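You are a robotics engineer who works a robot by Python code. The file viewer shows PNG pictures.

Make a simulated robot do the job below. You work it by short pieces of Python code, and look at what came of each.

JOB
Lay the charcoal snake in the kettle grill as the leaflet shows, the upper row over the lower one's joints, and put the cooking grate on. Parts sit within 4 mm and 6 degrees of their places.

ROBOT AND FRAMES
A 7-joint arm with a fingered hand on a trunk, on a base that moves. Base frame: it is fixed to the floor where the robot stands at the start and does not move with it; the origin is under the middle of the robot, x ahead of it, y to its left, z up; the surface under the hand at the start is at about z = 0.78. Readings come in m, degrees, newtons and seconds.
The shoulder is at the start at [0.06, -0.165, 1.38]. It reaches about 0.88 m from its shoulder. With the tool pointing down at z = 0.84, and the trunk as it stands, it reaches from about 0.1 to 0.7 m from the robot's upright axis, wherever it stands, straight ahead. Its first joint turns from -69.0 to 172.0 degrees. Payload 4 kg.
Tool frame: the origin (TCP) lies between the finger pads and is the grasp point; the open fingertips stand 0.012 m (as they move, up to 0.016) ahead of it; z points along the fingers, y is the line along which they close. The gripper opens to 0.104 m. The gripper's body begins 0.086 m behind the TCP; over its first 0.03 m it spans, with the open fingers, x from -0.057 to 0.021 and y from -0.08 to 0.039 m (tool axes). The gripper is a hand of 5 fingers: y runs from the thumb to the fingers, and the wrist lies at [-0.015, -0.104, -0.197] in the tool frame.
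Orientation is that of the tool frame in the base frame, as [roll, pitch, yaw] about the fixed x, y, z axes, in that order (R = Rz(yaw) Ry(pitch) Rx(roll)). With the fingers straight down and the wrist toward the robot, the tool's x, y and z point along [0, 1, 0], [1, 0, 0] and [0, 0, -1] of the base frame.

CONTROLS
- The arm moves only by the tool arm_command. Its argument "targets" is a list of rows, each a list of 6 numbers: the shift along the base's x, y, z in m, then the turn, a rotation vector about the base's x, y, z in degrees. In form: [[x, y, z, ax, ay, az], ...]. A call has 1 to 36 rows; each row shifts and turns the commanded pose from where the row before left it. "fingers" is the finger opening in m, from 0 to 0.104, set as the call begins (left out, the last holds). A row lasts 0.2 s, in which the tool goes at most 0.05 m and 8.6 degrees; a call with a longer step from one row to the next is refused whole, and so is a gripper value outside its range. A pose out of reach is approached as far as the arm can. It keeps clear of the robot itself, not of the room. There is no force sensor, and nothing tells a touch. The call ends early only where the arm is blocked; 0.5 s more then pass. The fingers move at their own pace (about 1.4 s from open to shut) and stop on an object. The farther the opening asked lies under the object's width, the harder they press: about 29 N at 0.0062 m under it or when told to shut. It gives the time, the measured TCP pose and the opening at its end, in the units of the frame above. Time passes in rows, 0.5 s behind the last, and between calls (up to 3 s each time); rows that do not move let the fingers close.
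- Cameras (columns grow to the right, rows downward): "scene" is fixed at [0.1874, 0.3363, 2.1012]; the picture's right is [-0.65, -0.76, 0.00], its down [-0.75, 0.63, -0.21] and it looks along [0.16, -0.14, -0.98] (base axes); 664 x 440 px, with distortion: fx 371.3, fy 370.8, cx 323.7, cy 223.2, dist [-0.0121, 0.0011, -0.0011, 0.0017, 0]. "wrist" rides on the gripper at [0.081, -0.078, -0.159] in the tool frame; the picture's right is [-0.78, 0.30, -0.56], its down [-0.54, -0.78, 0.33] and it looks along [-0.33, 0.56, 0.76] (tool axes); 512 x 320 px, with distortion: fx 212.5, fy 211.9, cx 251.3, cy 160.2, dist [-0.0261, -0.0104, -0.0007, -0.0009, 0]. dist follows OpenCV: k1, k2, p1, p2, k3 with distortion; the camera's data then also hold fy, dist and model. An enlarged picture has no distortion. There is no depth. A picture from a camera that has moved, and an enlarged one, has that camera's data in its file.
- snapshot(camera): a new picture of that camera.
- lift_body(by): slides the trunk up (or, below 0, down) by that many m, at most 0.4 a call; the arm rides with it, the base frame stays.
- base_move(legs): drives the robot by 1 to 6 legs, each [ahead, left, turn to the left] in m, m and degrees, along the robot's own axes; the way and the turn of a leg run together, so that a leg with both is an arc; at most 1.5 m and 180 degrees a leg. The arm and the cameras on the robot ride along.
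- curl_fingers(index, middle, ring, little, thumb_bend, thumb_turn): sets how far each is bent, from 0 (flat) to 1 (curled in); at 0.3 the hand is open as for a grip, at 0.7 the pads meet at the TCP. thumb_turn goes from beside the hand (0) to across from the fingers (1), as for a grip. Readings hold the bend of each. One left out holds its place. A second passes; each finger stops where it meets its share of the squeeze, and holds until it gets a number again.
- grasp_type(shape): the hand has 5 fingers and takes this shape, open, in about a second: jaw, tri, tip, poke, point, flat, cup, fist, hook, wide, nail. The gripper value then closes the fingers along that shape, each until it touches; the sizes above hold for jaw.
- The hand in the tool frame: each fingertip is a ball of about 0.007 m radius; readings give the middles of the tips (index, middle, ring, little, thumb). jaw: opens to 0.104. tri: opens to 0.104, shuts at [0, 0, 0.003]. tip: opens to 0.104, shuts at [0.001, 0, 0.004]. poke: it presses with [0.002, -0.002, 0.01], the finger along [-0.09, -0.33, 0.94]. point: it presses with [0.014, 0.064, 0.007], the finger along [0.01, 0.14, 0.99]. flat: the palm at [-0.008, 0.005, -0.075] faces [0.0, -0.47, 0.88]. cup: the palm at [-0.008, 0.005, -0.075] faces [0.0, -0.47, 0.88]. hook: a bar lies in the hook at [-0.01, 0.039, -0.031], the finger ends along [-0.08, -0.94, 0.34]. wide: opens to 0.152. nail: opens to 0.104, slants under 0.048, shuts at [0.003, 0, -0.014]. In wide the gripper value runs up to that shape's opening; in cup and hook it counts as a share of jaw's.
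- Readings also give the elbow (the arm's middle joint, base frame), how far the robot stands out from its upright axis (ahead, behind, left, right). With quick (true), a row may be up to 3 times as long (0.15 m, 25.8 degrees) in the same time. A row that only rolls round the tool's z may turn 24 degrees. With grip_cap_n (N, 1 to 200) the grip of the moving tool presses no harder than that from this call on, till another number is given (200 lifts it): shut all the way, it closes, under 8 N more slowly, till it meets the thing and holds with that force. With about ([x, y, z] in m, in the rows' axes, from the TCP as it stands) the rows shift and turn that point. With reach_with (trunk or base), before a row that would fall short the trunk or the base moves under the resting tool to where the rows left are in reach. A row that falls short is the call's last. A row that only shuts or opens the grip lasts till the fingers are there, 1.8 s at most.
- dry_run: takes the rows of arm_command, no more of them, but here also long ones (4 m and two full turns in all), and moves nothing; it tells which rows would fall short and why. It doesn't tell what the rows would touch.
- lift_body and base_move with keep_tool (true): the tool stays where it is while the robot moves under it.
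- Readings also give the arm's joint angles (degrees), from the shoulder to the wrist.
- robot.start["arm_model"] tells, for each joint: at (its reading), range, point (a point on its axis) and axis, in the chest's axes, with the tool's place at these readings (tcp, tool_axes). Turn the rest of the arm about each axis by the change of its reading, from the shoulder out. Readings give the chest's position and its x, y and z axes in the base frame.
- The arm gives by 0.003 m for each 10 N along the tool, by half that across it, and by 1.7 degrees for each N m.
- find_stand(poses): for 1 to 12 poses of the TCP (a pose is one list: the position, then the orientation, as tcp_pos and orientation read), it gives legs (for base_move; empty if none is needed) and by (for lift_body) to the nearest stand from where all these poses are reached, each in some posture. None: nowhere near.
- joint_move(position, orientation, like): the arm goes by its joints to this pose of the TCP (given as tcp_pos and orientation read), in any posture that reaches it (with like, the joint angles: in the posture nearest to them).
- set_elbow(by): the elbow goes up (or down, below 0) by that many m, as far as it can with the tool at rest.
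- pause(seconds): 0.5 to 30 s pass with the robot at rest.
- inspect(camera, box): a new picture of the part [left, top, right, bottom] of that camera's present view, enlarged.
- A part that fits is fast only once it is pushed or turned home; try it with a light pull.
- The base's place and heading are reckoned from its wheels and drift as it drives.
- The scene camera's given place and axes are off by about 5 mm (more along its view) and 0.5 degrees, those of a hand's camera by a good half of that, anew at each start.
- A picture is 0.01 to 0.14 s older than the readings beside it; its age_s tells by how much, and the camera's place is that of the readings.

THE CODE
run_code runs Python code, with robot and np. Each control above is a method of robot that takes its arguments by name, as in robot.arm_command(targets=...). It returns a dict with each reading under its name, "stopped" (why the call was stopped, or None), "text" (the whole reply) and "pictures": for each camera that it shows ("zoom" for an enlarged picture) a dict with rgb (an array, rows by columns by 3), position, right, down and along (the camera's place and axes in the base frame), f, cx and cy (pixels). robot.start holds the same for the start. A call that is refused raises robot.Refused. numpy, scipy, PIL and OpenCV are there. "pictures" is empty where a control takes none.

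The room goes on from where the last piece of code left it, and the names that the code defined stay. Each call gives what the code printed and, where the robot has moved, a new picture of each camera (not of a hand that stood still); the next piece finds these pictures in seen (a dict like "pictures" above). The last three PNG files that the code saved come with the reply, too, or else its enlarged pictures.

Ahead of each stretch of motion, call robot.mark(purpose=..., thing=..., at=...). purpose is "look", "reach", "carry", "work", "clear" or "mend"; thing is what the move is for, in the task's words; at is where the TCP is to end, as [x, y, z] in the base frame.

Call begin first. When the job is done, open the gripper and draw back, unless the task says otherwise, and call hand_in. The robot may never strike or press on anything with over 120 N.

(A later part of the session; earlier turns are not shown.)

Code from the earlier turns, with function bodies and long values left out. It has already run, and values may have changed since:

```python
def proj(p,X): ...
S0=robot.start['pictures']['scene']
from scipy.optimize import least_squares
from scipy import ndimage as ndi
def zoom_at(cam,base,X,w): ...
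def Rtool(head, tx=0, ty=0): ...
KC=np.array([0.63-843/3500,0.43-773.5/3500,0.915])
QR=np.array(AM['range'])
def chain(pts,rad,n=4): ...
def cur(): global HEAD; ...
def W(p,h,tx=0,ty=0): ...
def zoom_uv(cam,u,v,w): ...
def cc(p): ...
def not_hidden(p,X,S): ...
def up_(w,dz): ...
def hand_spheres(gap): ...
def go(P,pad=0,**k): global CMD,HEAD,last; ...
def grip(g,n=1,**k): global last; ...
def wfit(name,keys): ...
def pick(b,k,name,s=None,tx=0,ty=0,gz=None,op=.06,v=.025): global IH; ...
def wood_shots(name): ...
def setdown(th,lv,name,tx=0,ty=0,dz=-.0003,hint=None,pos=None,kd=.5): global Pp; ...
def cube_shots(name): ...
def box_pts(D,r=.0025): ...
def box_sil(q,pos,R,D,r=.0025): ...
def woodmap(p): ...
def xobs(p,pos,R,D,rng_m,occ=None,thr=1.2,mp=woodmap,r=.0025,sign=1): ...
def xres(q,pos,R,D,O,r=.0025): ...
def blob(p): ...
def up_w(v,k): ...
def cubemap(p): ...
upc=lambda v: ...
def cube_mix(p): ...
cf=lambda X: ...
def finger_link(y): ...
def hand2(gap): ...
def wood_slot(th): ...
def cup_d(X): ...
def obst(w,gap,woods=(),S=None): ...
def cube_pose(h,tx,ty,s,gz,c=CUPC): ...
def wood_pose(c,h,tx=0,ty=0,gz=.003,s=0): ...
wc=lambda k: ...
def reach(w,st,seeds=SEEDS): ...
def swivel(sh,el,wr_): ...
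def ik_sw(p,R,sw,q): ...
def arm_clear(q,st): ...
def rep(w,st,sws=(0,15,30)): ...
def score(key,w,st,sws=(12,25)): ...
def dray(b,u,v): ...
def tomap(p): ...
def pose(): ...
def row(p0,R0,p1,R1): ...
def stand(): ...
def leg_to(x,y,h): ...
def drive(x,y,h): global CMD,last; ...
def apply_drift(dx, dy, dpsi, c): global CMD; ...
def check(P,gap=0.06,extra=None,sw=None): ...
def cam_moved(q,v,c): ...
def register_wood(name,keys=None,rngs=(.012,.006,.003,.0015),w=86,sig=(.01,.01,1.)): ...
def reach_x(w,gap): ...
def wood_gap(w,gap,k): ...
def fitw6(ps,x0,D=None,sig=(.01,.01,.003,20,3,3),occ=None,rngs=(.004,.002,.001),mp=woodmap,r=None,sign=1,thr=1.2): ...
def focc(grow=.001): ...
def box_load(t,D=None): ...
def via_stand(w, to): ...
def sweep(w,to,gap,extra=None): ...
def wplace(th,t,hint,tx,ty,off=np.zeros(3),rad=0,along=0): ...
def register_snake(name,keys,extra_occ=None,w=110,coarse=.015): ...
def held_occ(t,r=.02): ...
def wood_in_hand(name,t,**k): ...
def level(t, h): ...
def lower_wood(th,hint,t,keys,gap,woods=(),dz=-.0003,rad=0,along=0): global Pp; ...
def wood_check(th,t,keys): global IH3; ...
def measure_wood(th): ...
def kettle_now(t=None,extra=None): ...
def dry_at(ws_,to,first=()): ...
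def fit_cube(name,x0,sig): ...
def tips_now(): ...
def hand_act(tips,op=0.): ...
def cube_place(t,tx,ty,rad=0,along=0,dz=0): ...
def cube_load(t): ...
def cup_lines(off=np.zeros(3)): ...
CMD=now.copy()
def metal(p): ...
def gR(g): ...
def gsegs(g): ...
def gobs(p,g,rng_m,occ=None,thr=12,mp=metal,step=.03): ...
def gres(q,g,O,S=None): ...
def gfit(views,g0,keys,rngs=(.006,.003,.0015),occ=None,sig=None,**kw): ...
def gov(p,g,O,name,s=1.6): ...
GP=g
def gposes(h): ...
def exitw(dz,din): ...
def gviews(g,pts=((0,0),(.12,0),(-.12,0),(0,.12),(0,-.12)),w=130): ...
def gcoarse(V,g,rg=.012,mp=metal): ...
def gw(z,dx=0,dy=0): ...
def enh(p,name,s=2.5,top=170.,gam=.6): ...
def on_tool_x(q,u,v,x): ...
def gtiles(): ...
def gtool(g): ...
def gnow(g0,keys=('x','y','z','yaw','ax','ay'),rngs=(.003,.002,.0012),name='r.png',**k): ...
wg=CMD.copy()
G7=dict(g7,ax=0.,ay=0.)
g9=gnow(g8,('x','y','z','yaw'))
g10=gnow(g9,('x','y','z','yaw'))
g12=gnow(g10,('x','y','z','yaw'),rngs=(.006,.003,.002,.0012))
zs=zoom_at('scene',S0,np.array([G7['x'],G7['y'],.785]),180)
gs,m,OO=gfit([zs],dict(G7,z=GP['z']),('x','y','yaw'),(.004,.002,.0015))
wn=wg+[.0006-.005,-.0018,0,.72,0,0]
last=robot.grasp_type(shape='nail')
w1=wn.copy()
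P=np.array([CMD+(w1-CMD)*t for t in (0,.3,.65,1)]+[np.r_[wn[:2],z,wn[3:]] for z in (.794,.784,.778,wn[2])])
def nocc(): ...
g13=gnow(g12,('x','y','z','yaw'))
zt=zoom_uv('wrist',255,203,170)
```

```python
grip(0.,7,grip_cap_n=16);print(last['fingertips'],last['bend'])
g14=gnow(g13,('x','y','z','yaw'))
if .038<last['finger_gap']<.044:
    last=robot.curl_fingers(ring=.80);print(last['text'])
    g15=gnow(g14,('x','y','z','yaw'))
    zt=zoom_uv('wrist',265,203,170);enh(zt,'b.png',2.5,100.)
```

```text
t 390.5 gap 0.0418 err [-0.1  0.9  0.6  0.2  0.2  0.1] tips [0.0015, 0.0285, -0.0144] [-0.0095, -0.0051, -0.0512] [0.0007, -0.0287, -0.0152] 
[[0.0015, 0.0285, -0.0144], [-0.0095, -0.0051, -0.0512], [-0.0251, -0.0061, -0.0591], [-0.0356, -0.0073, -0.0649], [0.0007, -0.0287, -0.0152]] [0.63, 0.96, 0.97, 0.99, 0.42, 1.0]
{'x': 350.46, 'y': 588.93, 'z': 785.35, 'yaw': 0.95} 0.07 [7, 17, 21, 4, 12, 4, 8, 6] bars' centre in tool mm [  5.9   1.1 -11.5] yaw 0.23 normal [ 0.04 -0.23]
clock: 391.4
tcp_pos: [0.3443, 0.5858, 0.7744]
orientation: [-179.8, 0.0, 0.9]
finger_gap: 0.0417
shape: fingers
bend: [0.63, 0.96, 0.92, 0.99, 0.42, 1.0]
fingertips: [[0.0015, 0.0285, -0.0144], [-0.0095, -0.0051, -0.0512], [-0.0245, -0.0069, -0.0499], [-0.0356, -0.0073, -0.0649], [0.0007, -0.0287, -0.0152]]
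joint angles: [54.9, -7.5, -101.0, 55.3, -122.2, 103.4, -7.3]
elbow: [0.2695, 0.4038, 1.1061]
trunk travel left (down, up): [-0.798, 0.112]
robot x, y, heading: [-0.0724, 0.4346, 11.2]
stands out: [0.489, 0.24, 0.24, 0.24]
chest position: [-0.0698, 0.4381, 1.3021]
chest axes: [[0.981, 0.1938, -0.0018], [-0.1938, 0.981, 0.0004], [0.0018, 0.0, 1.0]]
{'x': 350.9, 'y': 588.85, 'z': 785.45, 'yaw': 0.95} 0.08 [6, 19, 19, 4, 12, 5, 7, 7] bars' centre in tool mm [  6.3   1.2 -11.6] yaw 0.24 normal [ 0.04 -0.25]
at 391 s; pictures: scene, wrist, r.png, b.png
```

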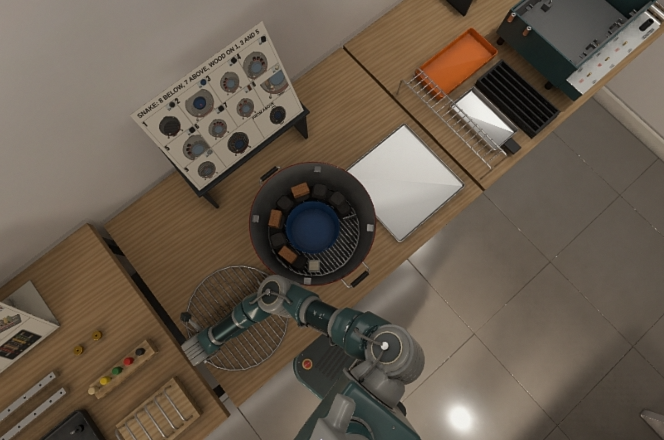

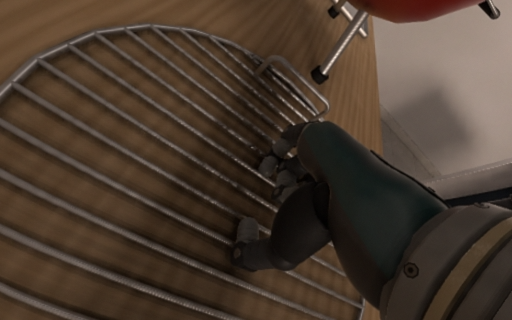

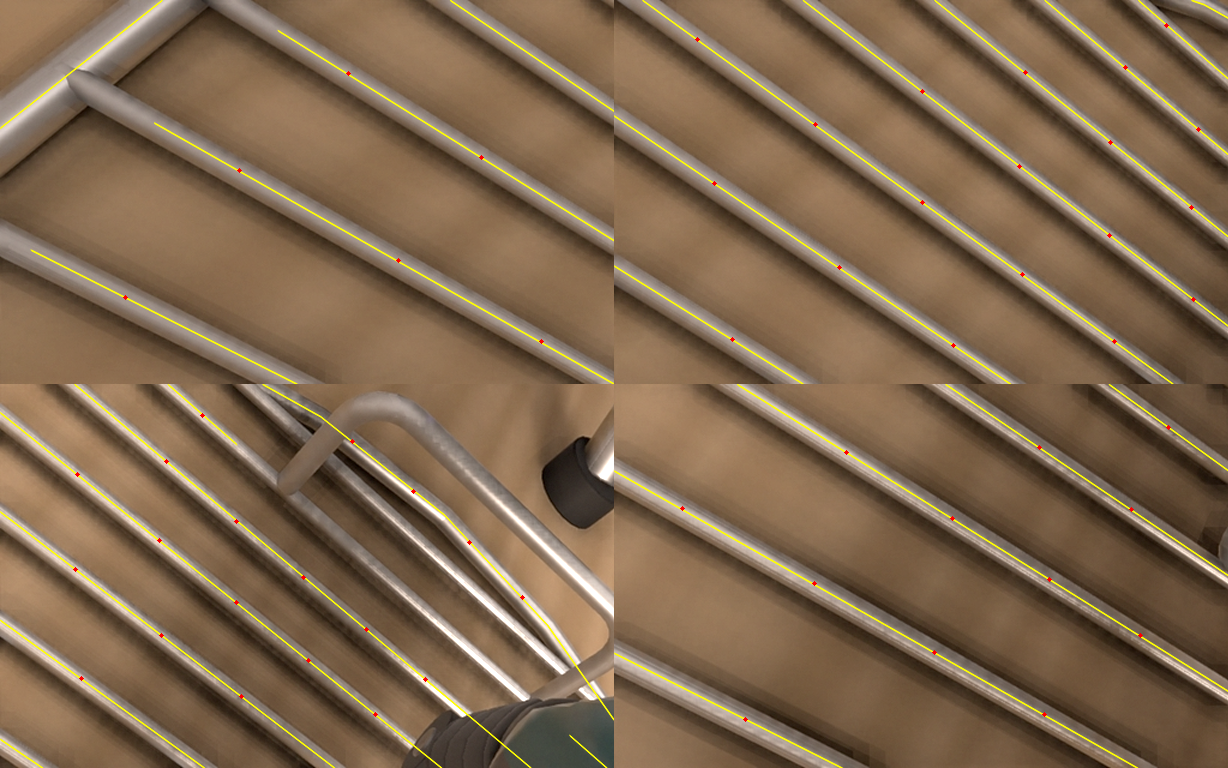

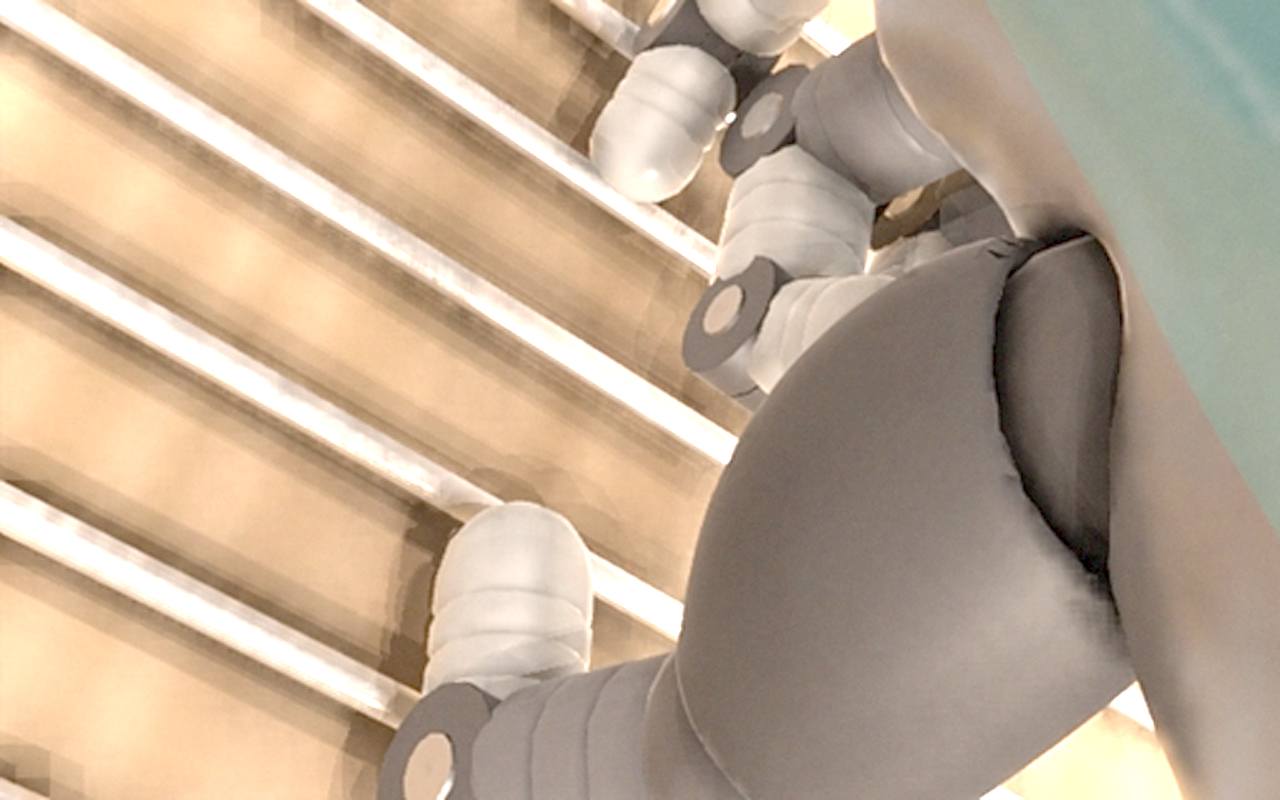

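```python
last=robot.pause(seconds=1.0);print(last['clock'],last['finger_gap'],last['bend'],last['fingertips'])
```

```text
392.4 0.0417 [0.63, 0.96, 0.91, 0.99, 0.42, 1.0] [[0.0015, 0.0285, -0.0144], [-0.0095, -0.0051, -0.0512], [-0.0253, -0.008, -0.0486], [-0.0356, -0.0073, -0.0649], [0.0007, -0.0287, -0.0152]]
at 392 s; pictures: scene, wrist
```

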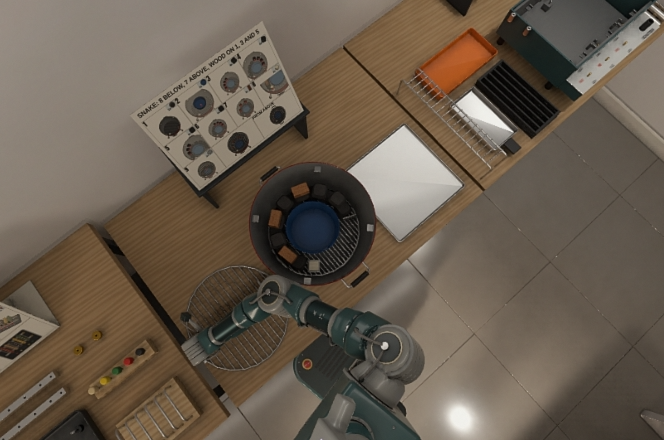

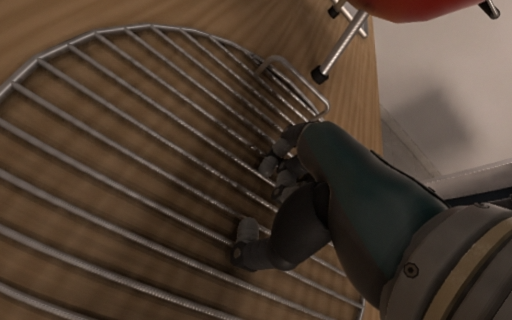

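```python
last=robot.curl_fingers(middle=.87,ring=.80,little=.80);print(last['clock'],last['finger_gap'],last['bend'],last['fingertips'],last['stopped'])
zt=zoom_uv('wrist',265,203,170);enh(zt,'b.png',2.5,100.)
```

```text
393.3 0.0417 [0.63, 0.94, 0.89, 0.93, 0.42, 1.0] [[0.0015, 0.0285, -0.0144], [-0.0089, -0.0077, -0.0469], [-0.025, -0.0102, -0.0438], [-0.0357, -0.0074, -0.0574], [0.0007, -0.0287, -0.0152]] None
at 393 s; pictures: scene, wrist, b.png
```

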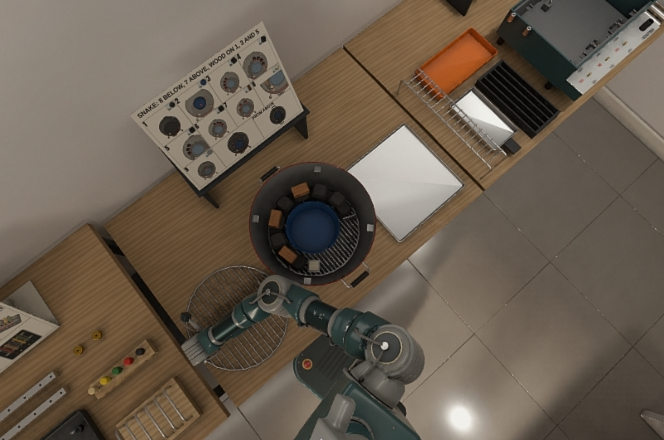

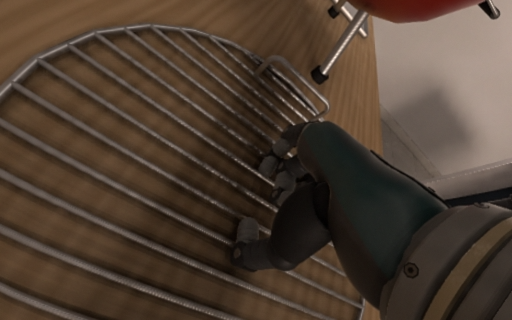

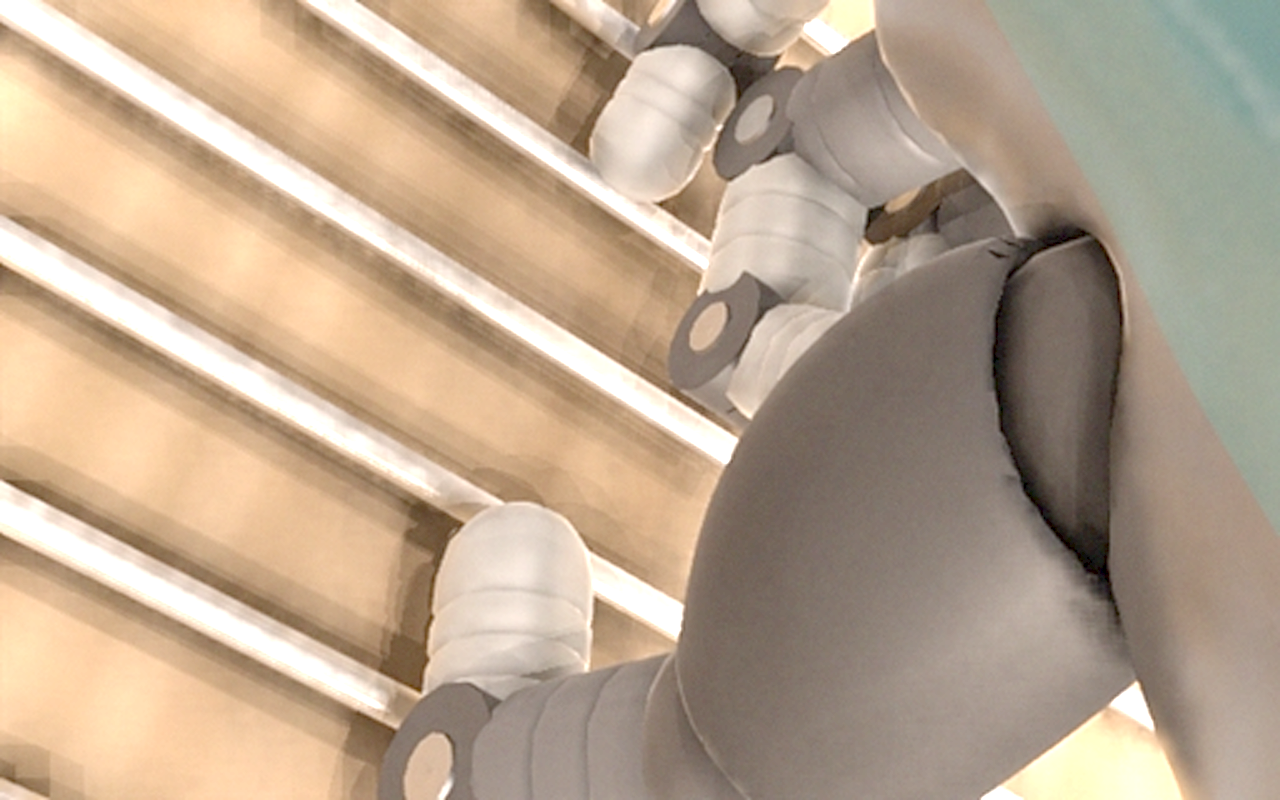

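```python
last=robot.curl_fingers(ring=.70,little=.75);print(last['clock'],last['finger_gap'],last['bend'],last['fingertips'],last['stopped'])
zt=zoom_uv('wrist',265,203,170);enh(zt,'b.png',2.5,100.)
```

```text
394.2 0.0417 [0.63, 0.91, 0.84, 0.88, 0.42, 1.0] [[0.0015, 0.0285, -0.0144], [-0.0095, -0.0114, -0.0412], [-0.0249, -0.0071, -0.0332], [-0.0361, -0.0078, -0.0484], [0.0007, -0.0287, -0.0152]] None
at 394 s; pictures: scene, wrist, b.png
```

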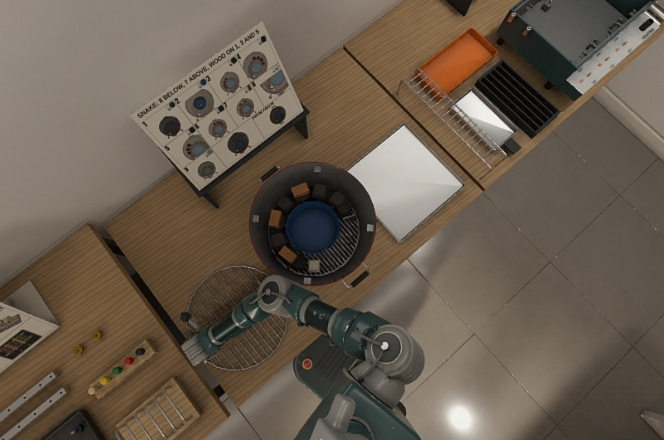

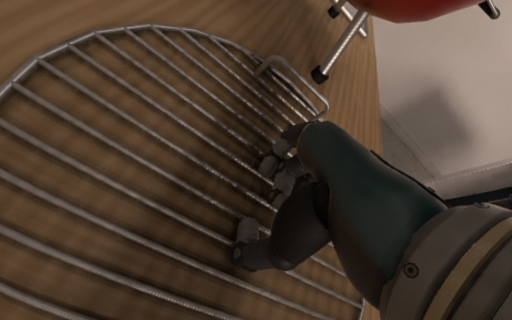

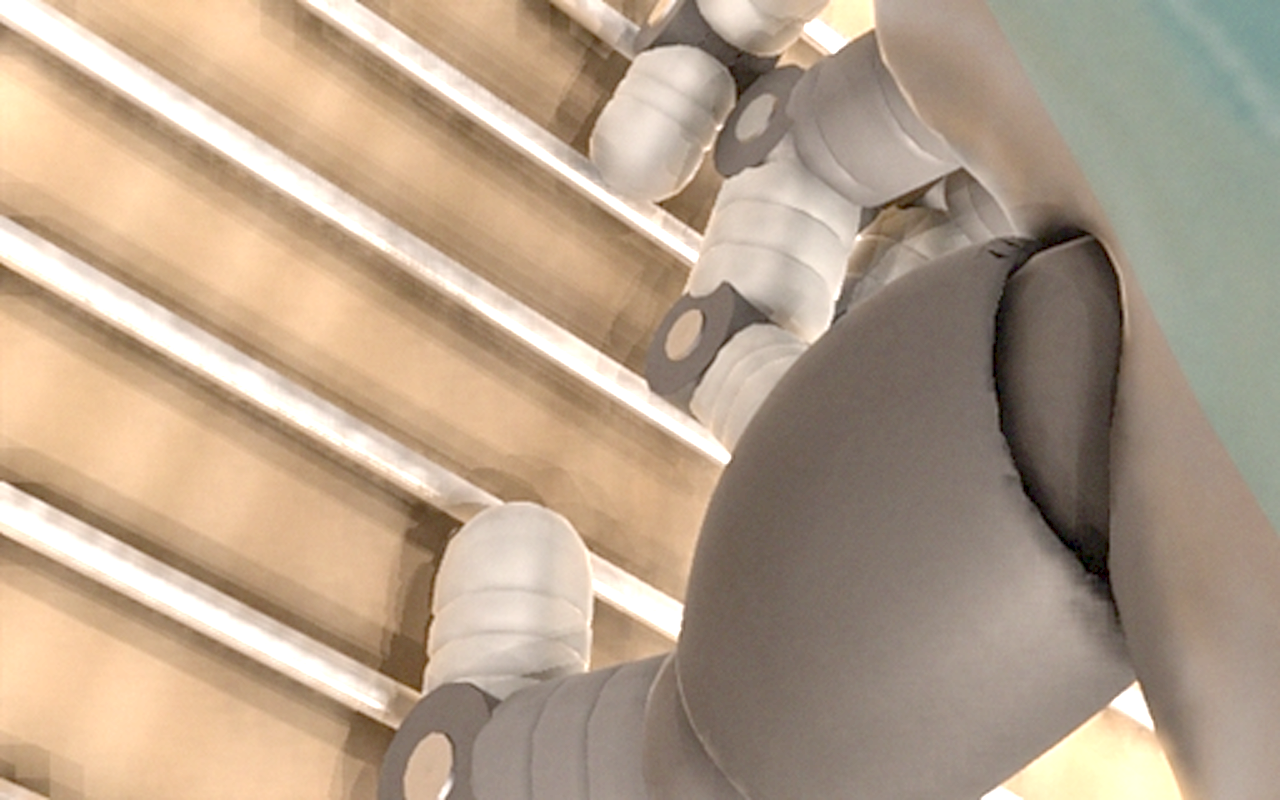

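```python
last=robot.curl_fingers(middle=.91,ring=.78,little=.80);print(last['clock'],last['finger_gap'],last['bend'],last['fingertips'],last['stopped'])
g15=gnow(g14,('x','y','z','yaw'))
zt=zoom_uv('wrist',265,203,170);enh(zt,'b.png',2.5,100.)
```

```text
395.1 0.0417 [0.63, 0.91, 0.83, 0.88, 0.42, 1.0] [[0.0015, 0.0285, -0.0144], [-0.009, -0.0128, -0.0415], [-0.025, -0.0124, -0.0287], [-0.0336, -0.0114, -0.0463], [0.0007, -0.0287, -0.0152]] None
{'x': 351.16, 'y': 588.87, 'z': 785.47, 'yaw': 0.95} 0.08 [6, 19, 19, 4, 12, 5, 7, 7] bars' centre in tool mm [  6.6   1.2 -11.6] yaw 0.24 normal [ 0.04 -0.25]
at 395 s; pictures: scene, wrist, r.png, b.png
```

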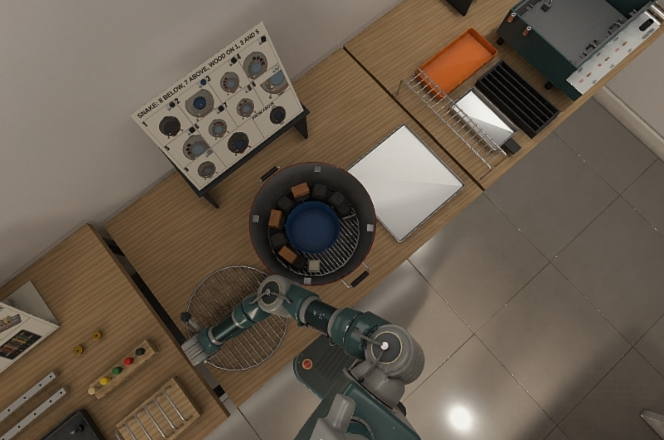

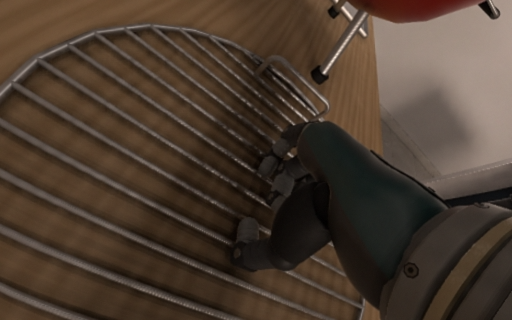

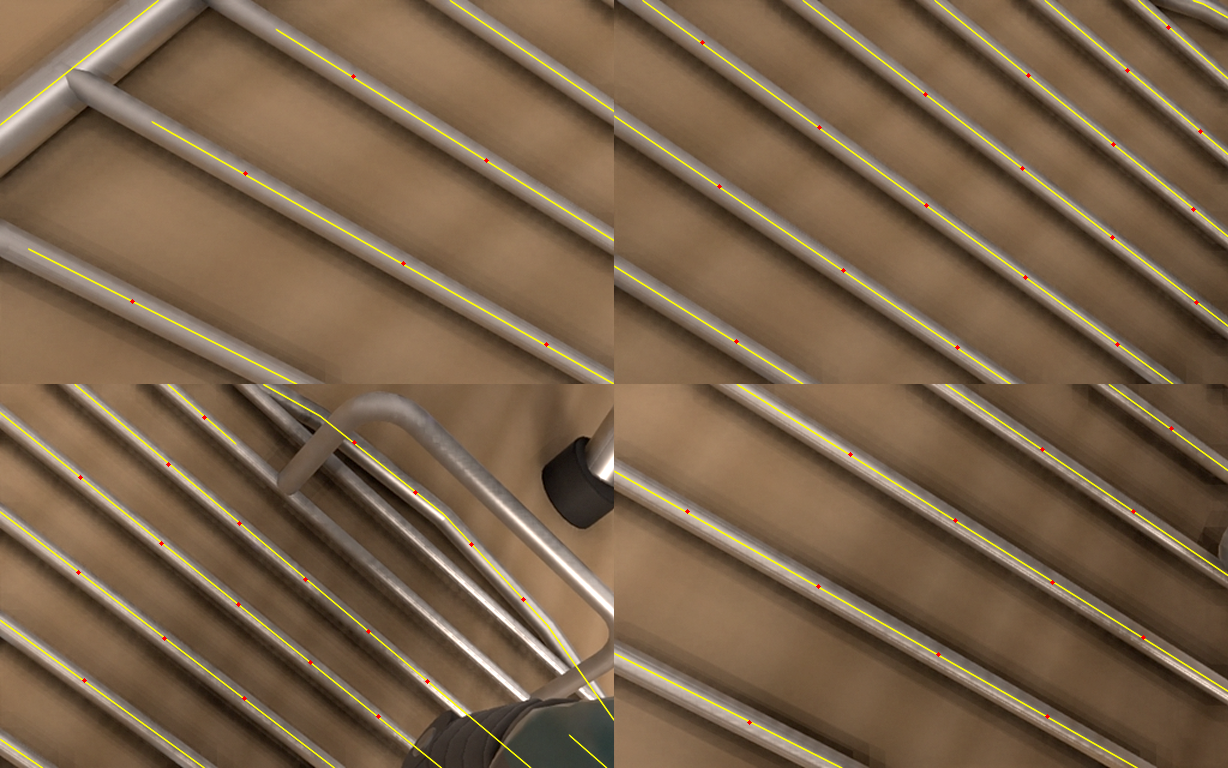

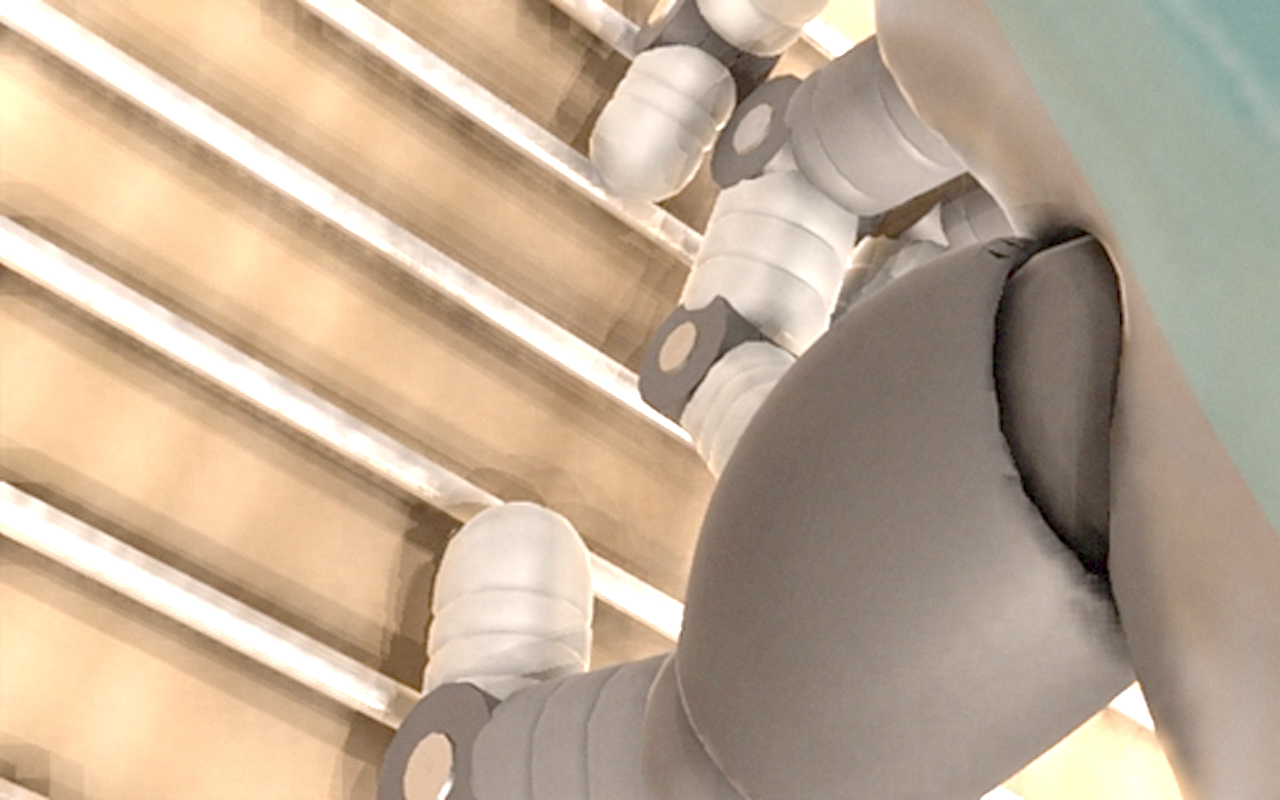

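```python
last=robot.curl_fingers(ring=.70);print(last['clock'],last['finger_gap'],last['bend'],last['fingertips'],last['stopped'],cur()-CMD)
g15=gnow(g14,('x','y','z','yaw'))
zt=zoom_uv('wrist',275,190,110);enh(zt,'b.png',2.5,100.)
```

```text
396.0 0.0417 [0.63, 0.91, 0.78, 0.86, 0.42, 1.0] [[0.0015, 0.0285, -0.0144], [-0.009, -0.0128, -0.0415], [-0.0254, -0.0049, -0.019], [-0.0341, -0.0115, -0.0411], [0.0007, -0.0287, -0.0152]] None [-0.      0.0009  0.0006  0.1905  0.2401  0.0578]
{'x': 351.01, 'y': 588.87, 'z': 785.45, 'yaw': 0.94} 0.08 [6, 19, 19, 4, 12, 4, 7, 7] bars' centre in tool mm [  6.4   1.2 -11.6] yaw 0.25 normal [ 0.04 -0.25]
at 396 s; pictures: scene, wrist, r.png, b.png
```

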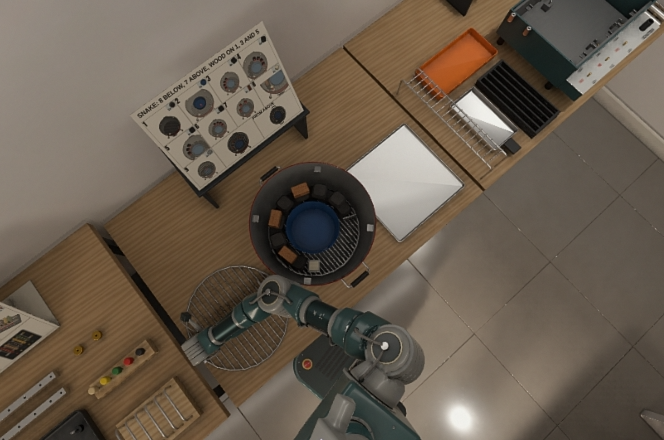

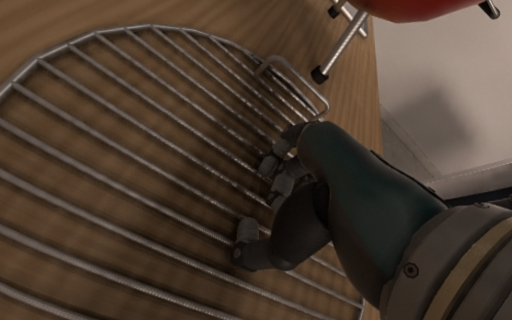

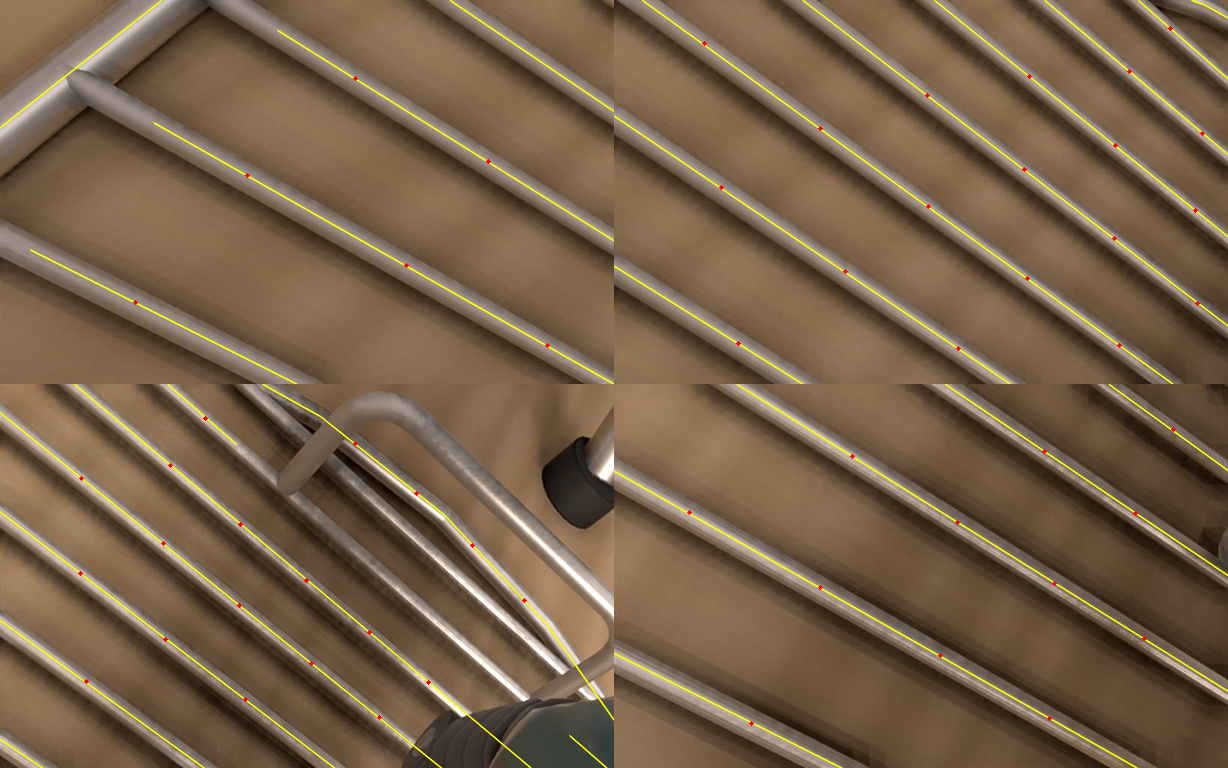

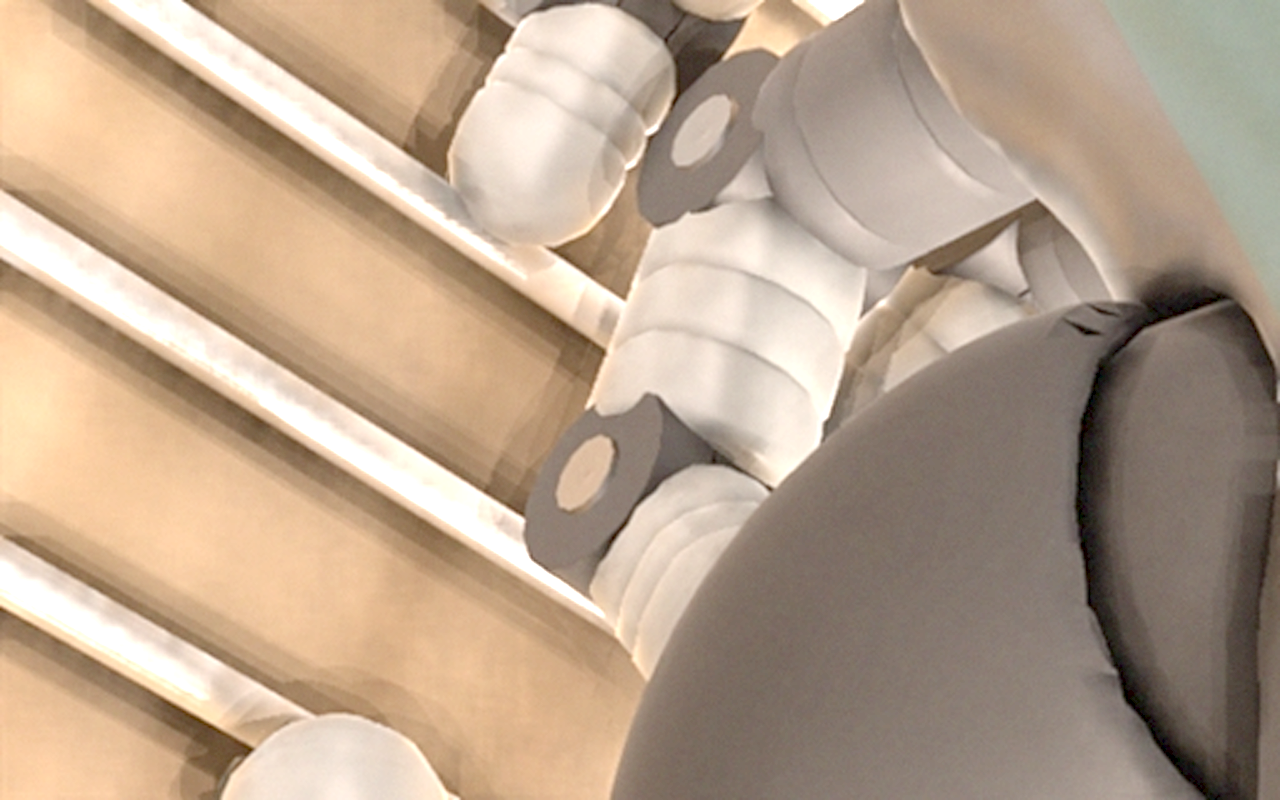

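```python
robot.mark(purpose='carry',thing='cooking grate',at=[float(KC[0]-.006),float(KC[1]),1.015])
wg3=CMD.copy();P=np.array([CMD,up_(CMD,.005),up_(CMD,.013),up_(CMD,.021)]);go(P);print(last['bend'],last['fingertips'])
def gsearch(g0,dz=(0,),ays=(0,),axs=(0,),mp=metal):
    V=gtiles();occ=nocc();Ms=[(cc(p),ndi.gaussian_filter(mp(p),3)-ndi.gaussian_filter(mp(p),25)) for p in V];best=(-1e9,)
    for z in dz:
        for ay in ays:
            for ax in axs:
                g=dict(g0,z=g0['z']+z,ay=ay,ax=ax);pts=np.array([a+(b-a)*t for k,a,b in gsegs(g) for n in [2 if k=='ring' else 8] for t in (np.arange(n)+.5)/n])
                pts=pts[not_hidden(Ms[0][0],pts,occ)]
                s=sum(ndi.map_coordinates(M,proj(q,pts[(pts-q['position'])@q['along']>.03]).T[::-1],order=1).sum() for q,M in Ms)
                if s>best[0]: best=(s,g)
    return best[1]
g0=gsearch(g15,np.arange(0,.024,.002),np.arange(-7,7.1,1),(-1,0,1));print(g0['z'],g0['ay'],g0['ax'])
g16=gnow(g0,rngs=(.004,.002,.0012))
print('low edge above table mm',(g16['z']-.7857)*1e3-173*np.sin(np.radians(np.hypot(g16['ay'],g16['ax']))))
```

```text
t 397.1 pose [  0.3462   0.5897   0.7943 -88.9632  -0.0828  -0.0232] gap 0.0329 q [  56   -6 -100   59 -121  106   -6] err [ 1.6  0.7 -0.9  0.  -0.1 -0. ] 3 rows 
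[0.69, 0.91, 0.76, 0.84, 0.5, 1.0] [[0.002, 0.0241, -0.0158], [-0.009, -0.0128, -0.0415], [-0.0261, -0.0028, -0.0136], [-0.034, -0.0112, -0.038], [0.0023, -0.0244, -0.0158]]
0.7854505595268738 -1.0 0
{'x': 352.11, 'y': 588.84, 'z': 786.29, 'yaw': 0.83, 'ax': -0.01, 'ay': -0.01} 0.05 [8, 21, 21, 6, 17, 5, 8, 8] bars' centre in tool mm [5.8 1.  7. ] yaw 0.21 normal [-0.04  0.07]
low edge above table mm 0.5388230008599914
at 397 s; pictures: scene, wrist, r.png
```

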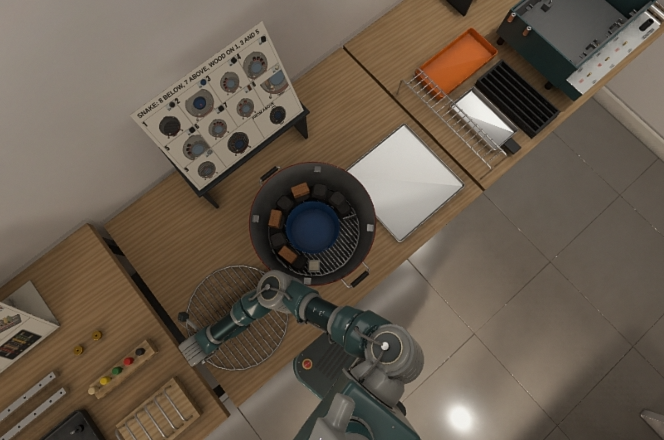

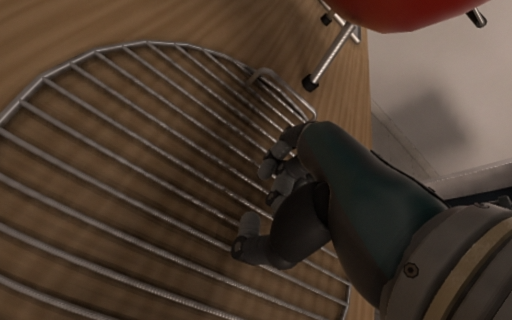

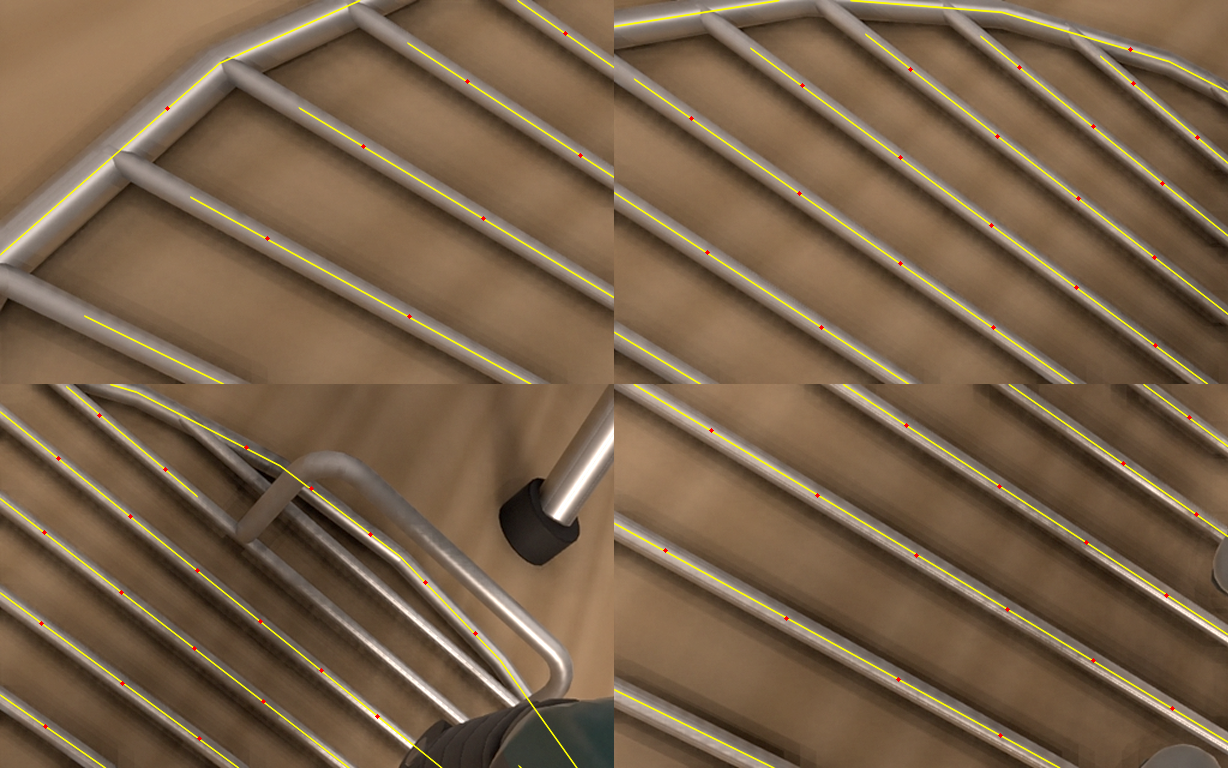

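```python
p0,R0=pose();q=cc(zoom_uv('wrist',255,203,170))
for nm,(u,v),xs in (('midPIP',(832,125),(-.001,.001)),('midDIP',(815,315),(-.002,0)),('ringPIP',(975,238),(-.018,-.016))):
    for x in xs: print(nm,np.round(on_tool_x(q,(u+.5)/2.5-.5,(v+.5)/2.5-.5,x)*1e3,1))
print(Rtool(-90,0,31)[:,0],Rtool(-90,0,-31)[:,0]);print(QR.T)
TY=31 if Rtool(-90,0,31)[2,0]>0 else -31
PIV=np.array([.001,0,-.0105])
def piv(p,h,ty,tx=0): return W(np.array(p)-Rtool(h,tx,ty)@PIV,h,tx,ty)
s=stand();print(s)
for st in [s,[s[0],s[1],s[2],1.40],[-.10,.445,11,1.33],[-.13,.445,11,1.33],[-.12,.40,0,1.35]]:
    print(np.round(st,3))
    for k,p in dict(pick=[.345,.589,.795],up=[.345,.60,.95],lift=[.345,.60,1.08],mid=[.365,.4,1.09],over=[.385,.21,1.08],put=[.385,.21,1.026]).items(): print('   ',k,rep(piv(p,-89.5,TY),st,(-20,0,20,40,60)))
```

```text
midPIP [ -1.   27.1 -33.9]
midPIP [  1.   24.6 -36.9]
midDIP [ -2.    0.9 -38.6]
midDIP [  0.   -1.  -41.5]
ringPIP [-18.   19.1 -42.1]
ringPIP [-16.   17.1 -44.5]
[0.8572 0.     0.515 ] [ 0.8572  0.     -0.515 ]
[[ -66.  -23. -147.    2. -164. -115. -172.]
 [ 170.  147.  147.  144.  164.  115.  172.]]
[np.float64(-0.07130736659158633), np.float64(0.43691101994618353), np.float64(11.437784759694942), 1.3024]
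[-0.071  0.437 11.438  1.302]
    pick 0.58 5j6/0 12j6/3 6j2/8 -2j2/14 -16j3/18
    up 0.51 -15j6/3 -4j6/9 9j6/16 3j2/21 -7j2/25
    lift 0.47 -28j6/8 -15j6/16 0j6/23 9j2/25 1j2/25
    mid 0.32 -31j6/10 -16j6/16 2j6/19 16j4/20 4j3/20
    over 0.27 -12j6/8 -2j6/14 5j4/14 -13j3/14 -25j3/14
    put 0.29 -6j6/6 1j6/9 8j4/9 -10j3/9 -23j3/9
[-0.071  0.437 11.438  1.4  ]
    pick 0.64 5j2/11 3j2/12 -1j2/14 -14j3/16 -32j3/18
    up 0.55 -3j6/9 6j6/14 7j2/19 -1j2/23 -11j2/26
    lift 0.50 -18j6/14 -7j6/20 7j6/27 5j2/31 -5j2/33
    mid 0.36 -20j6/14 -8j6/17 7j6/19 9j3/20 -2j3/20
    over 0.31 -7j5/13 5j6/14 13j4/14 -7j3/14 -21j3/14
    put 0.34 -13j5/9 1j5/9 13j5/9 -3j3/9 -18j3/9
[-0.1    0.445 11.     1.33 ]
    pick 0.60 11j5/4 12j2/6 6j2/10 -3j3/14 -19j3/18
    up 0.53 -10j6/5 -0j6/11 12j6/17 4j2/22 -6j2/26
    lift 0.48 -24j6/10 -12j6/17 3j6/24 10j2/29 1j2/29
    mid 0.35 -25j6/10 -12j6/16 4j6/19 13j3/20 1j3/20
    over 0.30 -6j6/10 3j6/14 12j4/14 -11j3/14 -24j3/14
    put 0.33 -4j5/7 7j6/9 16j4/9 -7j3/9 -22j3/9
[-0.13   0.445 11.     1.33 ]
    pick 0.62 9j5/6 11j2/8 7j2/11 -2j3/15 -19j3/18
    up 0.54 -7j6/6 2j6/11 13j6/17 6j2/22 -4j2/26
    lift 0.50 -21j6/10 -10j6/17 4j6/24 12j2/29 3j2/31
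    mid 0.37 -22j6/9 -9j6/16 6j6/19 13j3/20 -1j3/20
    over 0.33 -3j6/11 5j6/14 17j3/14 -9j3/14 -23j3/14
    put 0.35 -3j5/7 9j6/9 19j6/9 -5j3/9 -21j3/9
[-0.12  0.4   0.    1.35]
    pick far0.68
    up 0.60 -1j2/10 -4j2/14 -8j2/18 -14j2/21 -22j2/24
    lift 0.56 -14j6/13 -5j6/19 -3j2/24 -8j2/29 -15j2/31
    mid 0.43 -19j6/11 -7j6/17 7j6/19 19j3/20 8j3/20
    over 0.37 -6j6/11 3j6/14 15j6/14 6j3/14 -8j3/14
    put 0.39 -1j5/8 7j6/9 17j6/9 5j3/9 -9j3/9
at 397 s; pictures: 1880_zoom.png
```

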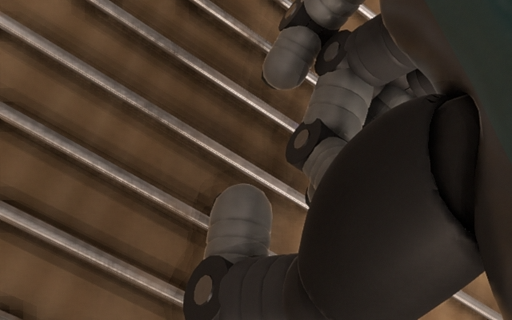

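```python
LR=(.0465,.0245,.0151);MC=np.array([.0285,-.081])
def rf(a,b,k=1.):
    p=MC.copy();o=[p];ang=[a,a-b,a-b-k*b]
    for l,t in zip(LR,ang): p=p+l*np.array([np.sin(np.radians(t)),np.cos(np.radians(t))]);o.append(p)
    return np.array(o)
for nm,t in [('open.3',(60,0)),('shut.7',(8,0)),('.95 nail',(-7,-56)),('1.0',(-4.3,-65.5)),('.97',(-6.1,-59.1)),('.92>.8',(-6.9,-49.9)),('.91',(-8,-48.6)),('.89>.8',(-10.2,-43.8)),('.84>.7',(-7.1,-33.2)),('.83>.78',(-12.4,-28.7)),('.78>.7',(-4.9,-19)),('.76>.7',(-2.8,-13.6))]:
    s=least_squares(lambda v:(rf(*v)[-1]*1e3-t),[5,50]);a,b=s.x;print(nm,np.round(s.x,1),'sum',round(-a+2*b,1),'PIP,DIP',np.round(rf(a,b)[1:3]*1e3).tolist())
```

```text
open.3 [21.3  0. ] sum -21.3 PIP,DIP [[45.0, -38.0], [54.0, -15.0]]
shut.7 [-2.6 18.4] sum 39.4 PIP,DIP [[26.0, -35.0], [18.0, -12.0]]
.95 nail [-16.2  84.8] sum 185.7 PIP,DIP [[16.0, -36.0], [-8.0, -41.0]]
1.0 [-28.5  95.7] sum 219.8 PIP,DIP [[6.0, -40.0], [-14.0, -54.0]]
.97 [-19.4  88.3] sum 196.0 PIP,DIP [[13.0, -37.0], [-10.0, -45.0]]
.92>.8 [-10.   79.6] sum 169.3 PIP,DIP [[20.0, -35.0], [-4.0, -35.0]]
.91 [-9.9 77.3] sum 164.6 PIP,DIP [[20.0, -35.0], [-4.0, -34.0]]
.89>.8 [-8.9 70.8] sum 150.5 PIP,DIP [[21.0, -35.0], [-3.0, -31.0]]
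.84>.7 [-1.8 62.8] sum 127.4 PIP,DIP [[27.0, -35.0], [5.0, -24.0]]
.83>.78 [-7.1 53.1] sum 113.4 PIP,DIP [[23.0, -35.0], [1.0, -23.0]]
.78>.7 [-0.4 46.9] sum 94.2 PIP,DIP [[28.0, -35.0], [10.0, -18.0]]
.76>.7 [-0.5 40.3] sum 81.1 PIP,DIP [[28.0, -35.0], [12.0, -16.0]]
at 397 s; pictures: none, as the robot has not moved
```

```python
wn2=wg3+[.0012,-.0006,0,-.1,0,0]
robot.mark(purpose='mend',thing='cooking grate',at=[float(x) for x in wn2[:3]])
P=np.array([CMD,np.r_[wn2[:2],CMD[2],wn2[3:]]]);go(P,pad=1,fingers=.047,grip_cap_n=18);print(last['shape'],last['bend'],last['fingertips'])
g17=gnow(dict(g16,ax=0.,ay=0.),('x','y','z','yaw'))
print(arm_clear(np.array(last['joint angles']),stand()))
```

```text
t 398.0 pose [  0.3453   0.5879   0.7941 -88.9903  -0.0679   0.0097] gap 0.0469 q [  56   -6 -100   60 -121  106   -6] err [-0.5 -0.6 -1.   0.1 -0.1  0. ] 2 rows 
nail [0.6, 0.93, 0.95, 0.96, 0.39, 1.0] [[0.0009, 0.0313, -0.0138], [-0.0094, -0.0044, -0.0469], [-0.0254, -0.007, -0.0548], [-0.0363, -0.0078, -0.0618], [0.0007, -0.0308, -0.0143]]
{'x': 351.09, 'y': 587.73, 'z': 785.9, 'yaw': 0.79} 0.06 [8, 21, 21, 6, 17, 5, 9, 7] bars' centre in tool mm [5.8 0.2 7.2] yaw 0.22 normal [0.01 0.07]
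0.017346659411496504
at 398 s; pictures: scene, wrist, r.png
```

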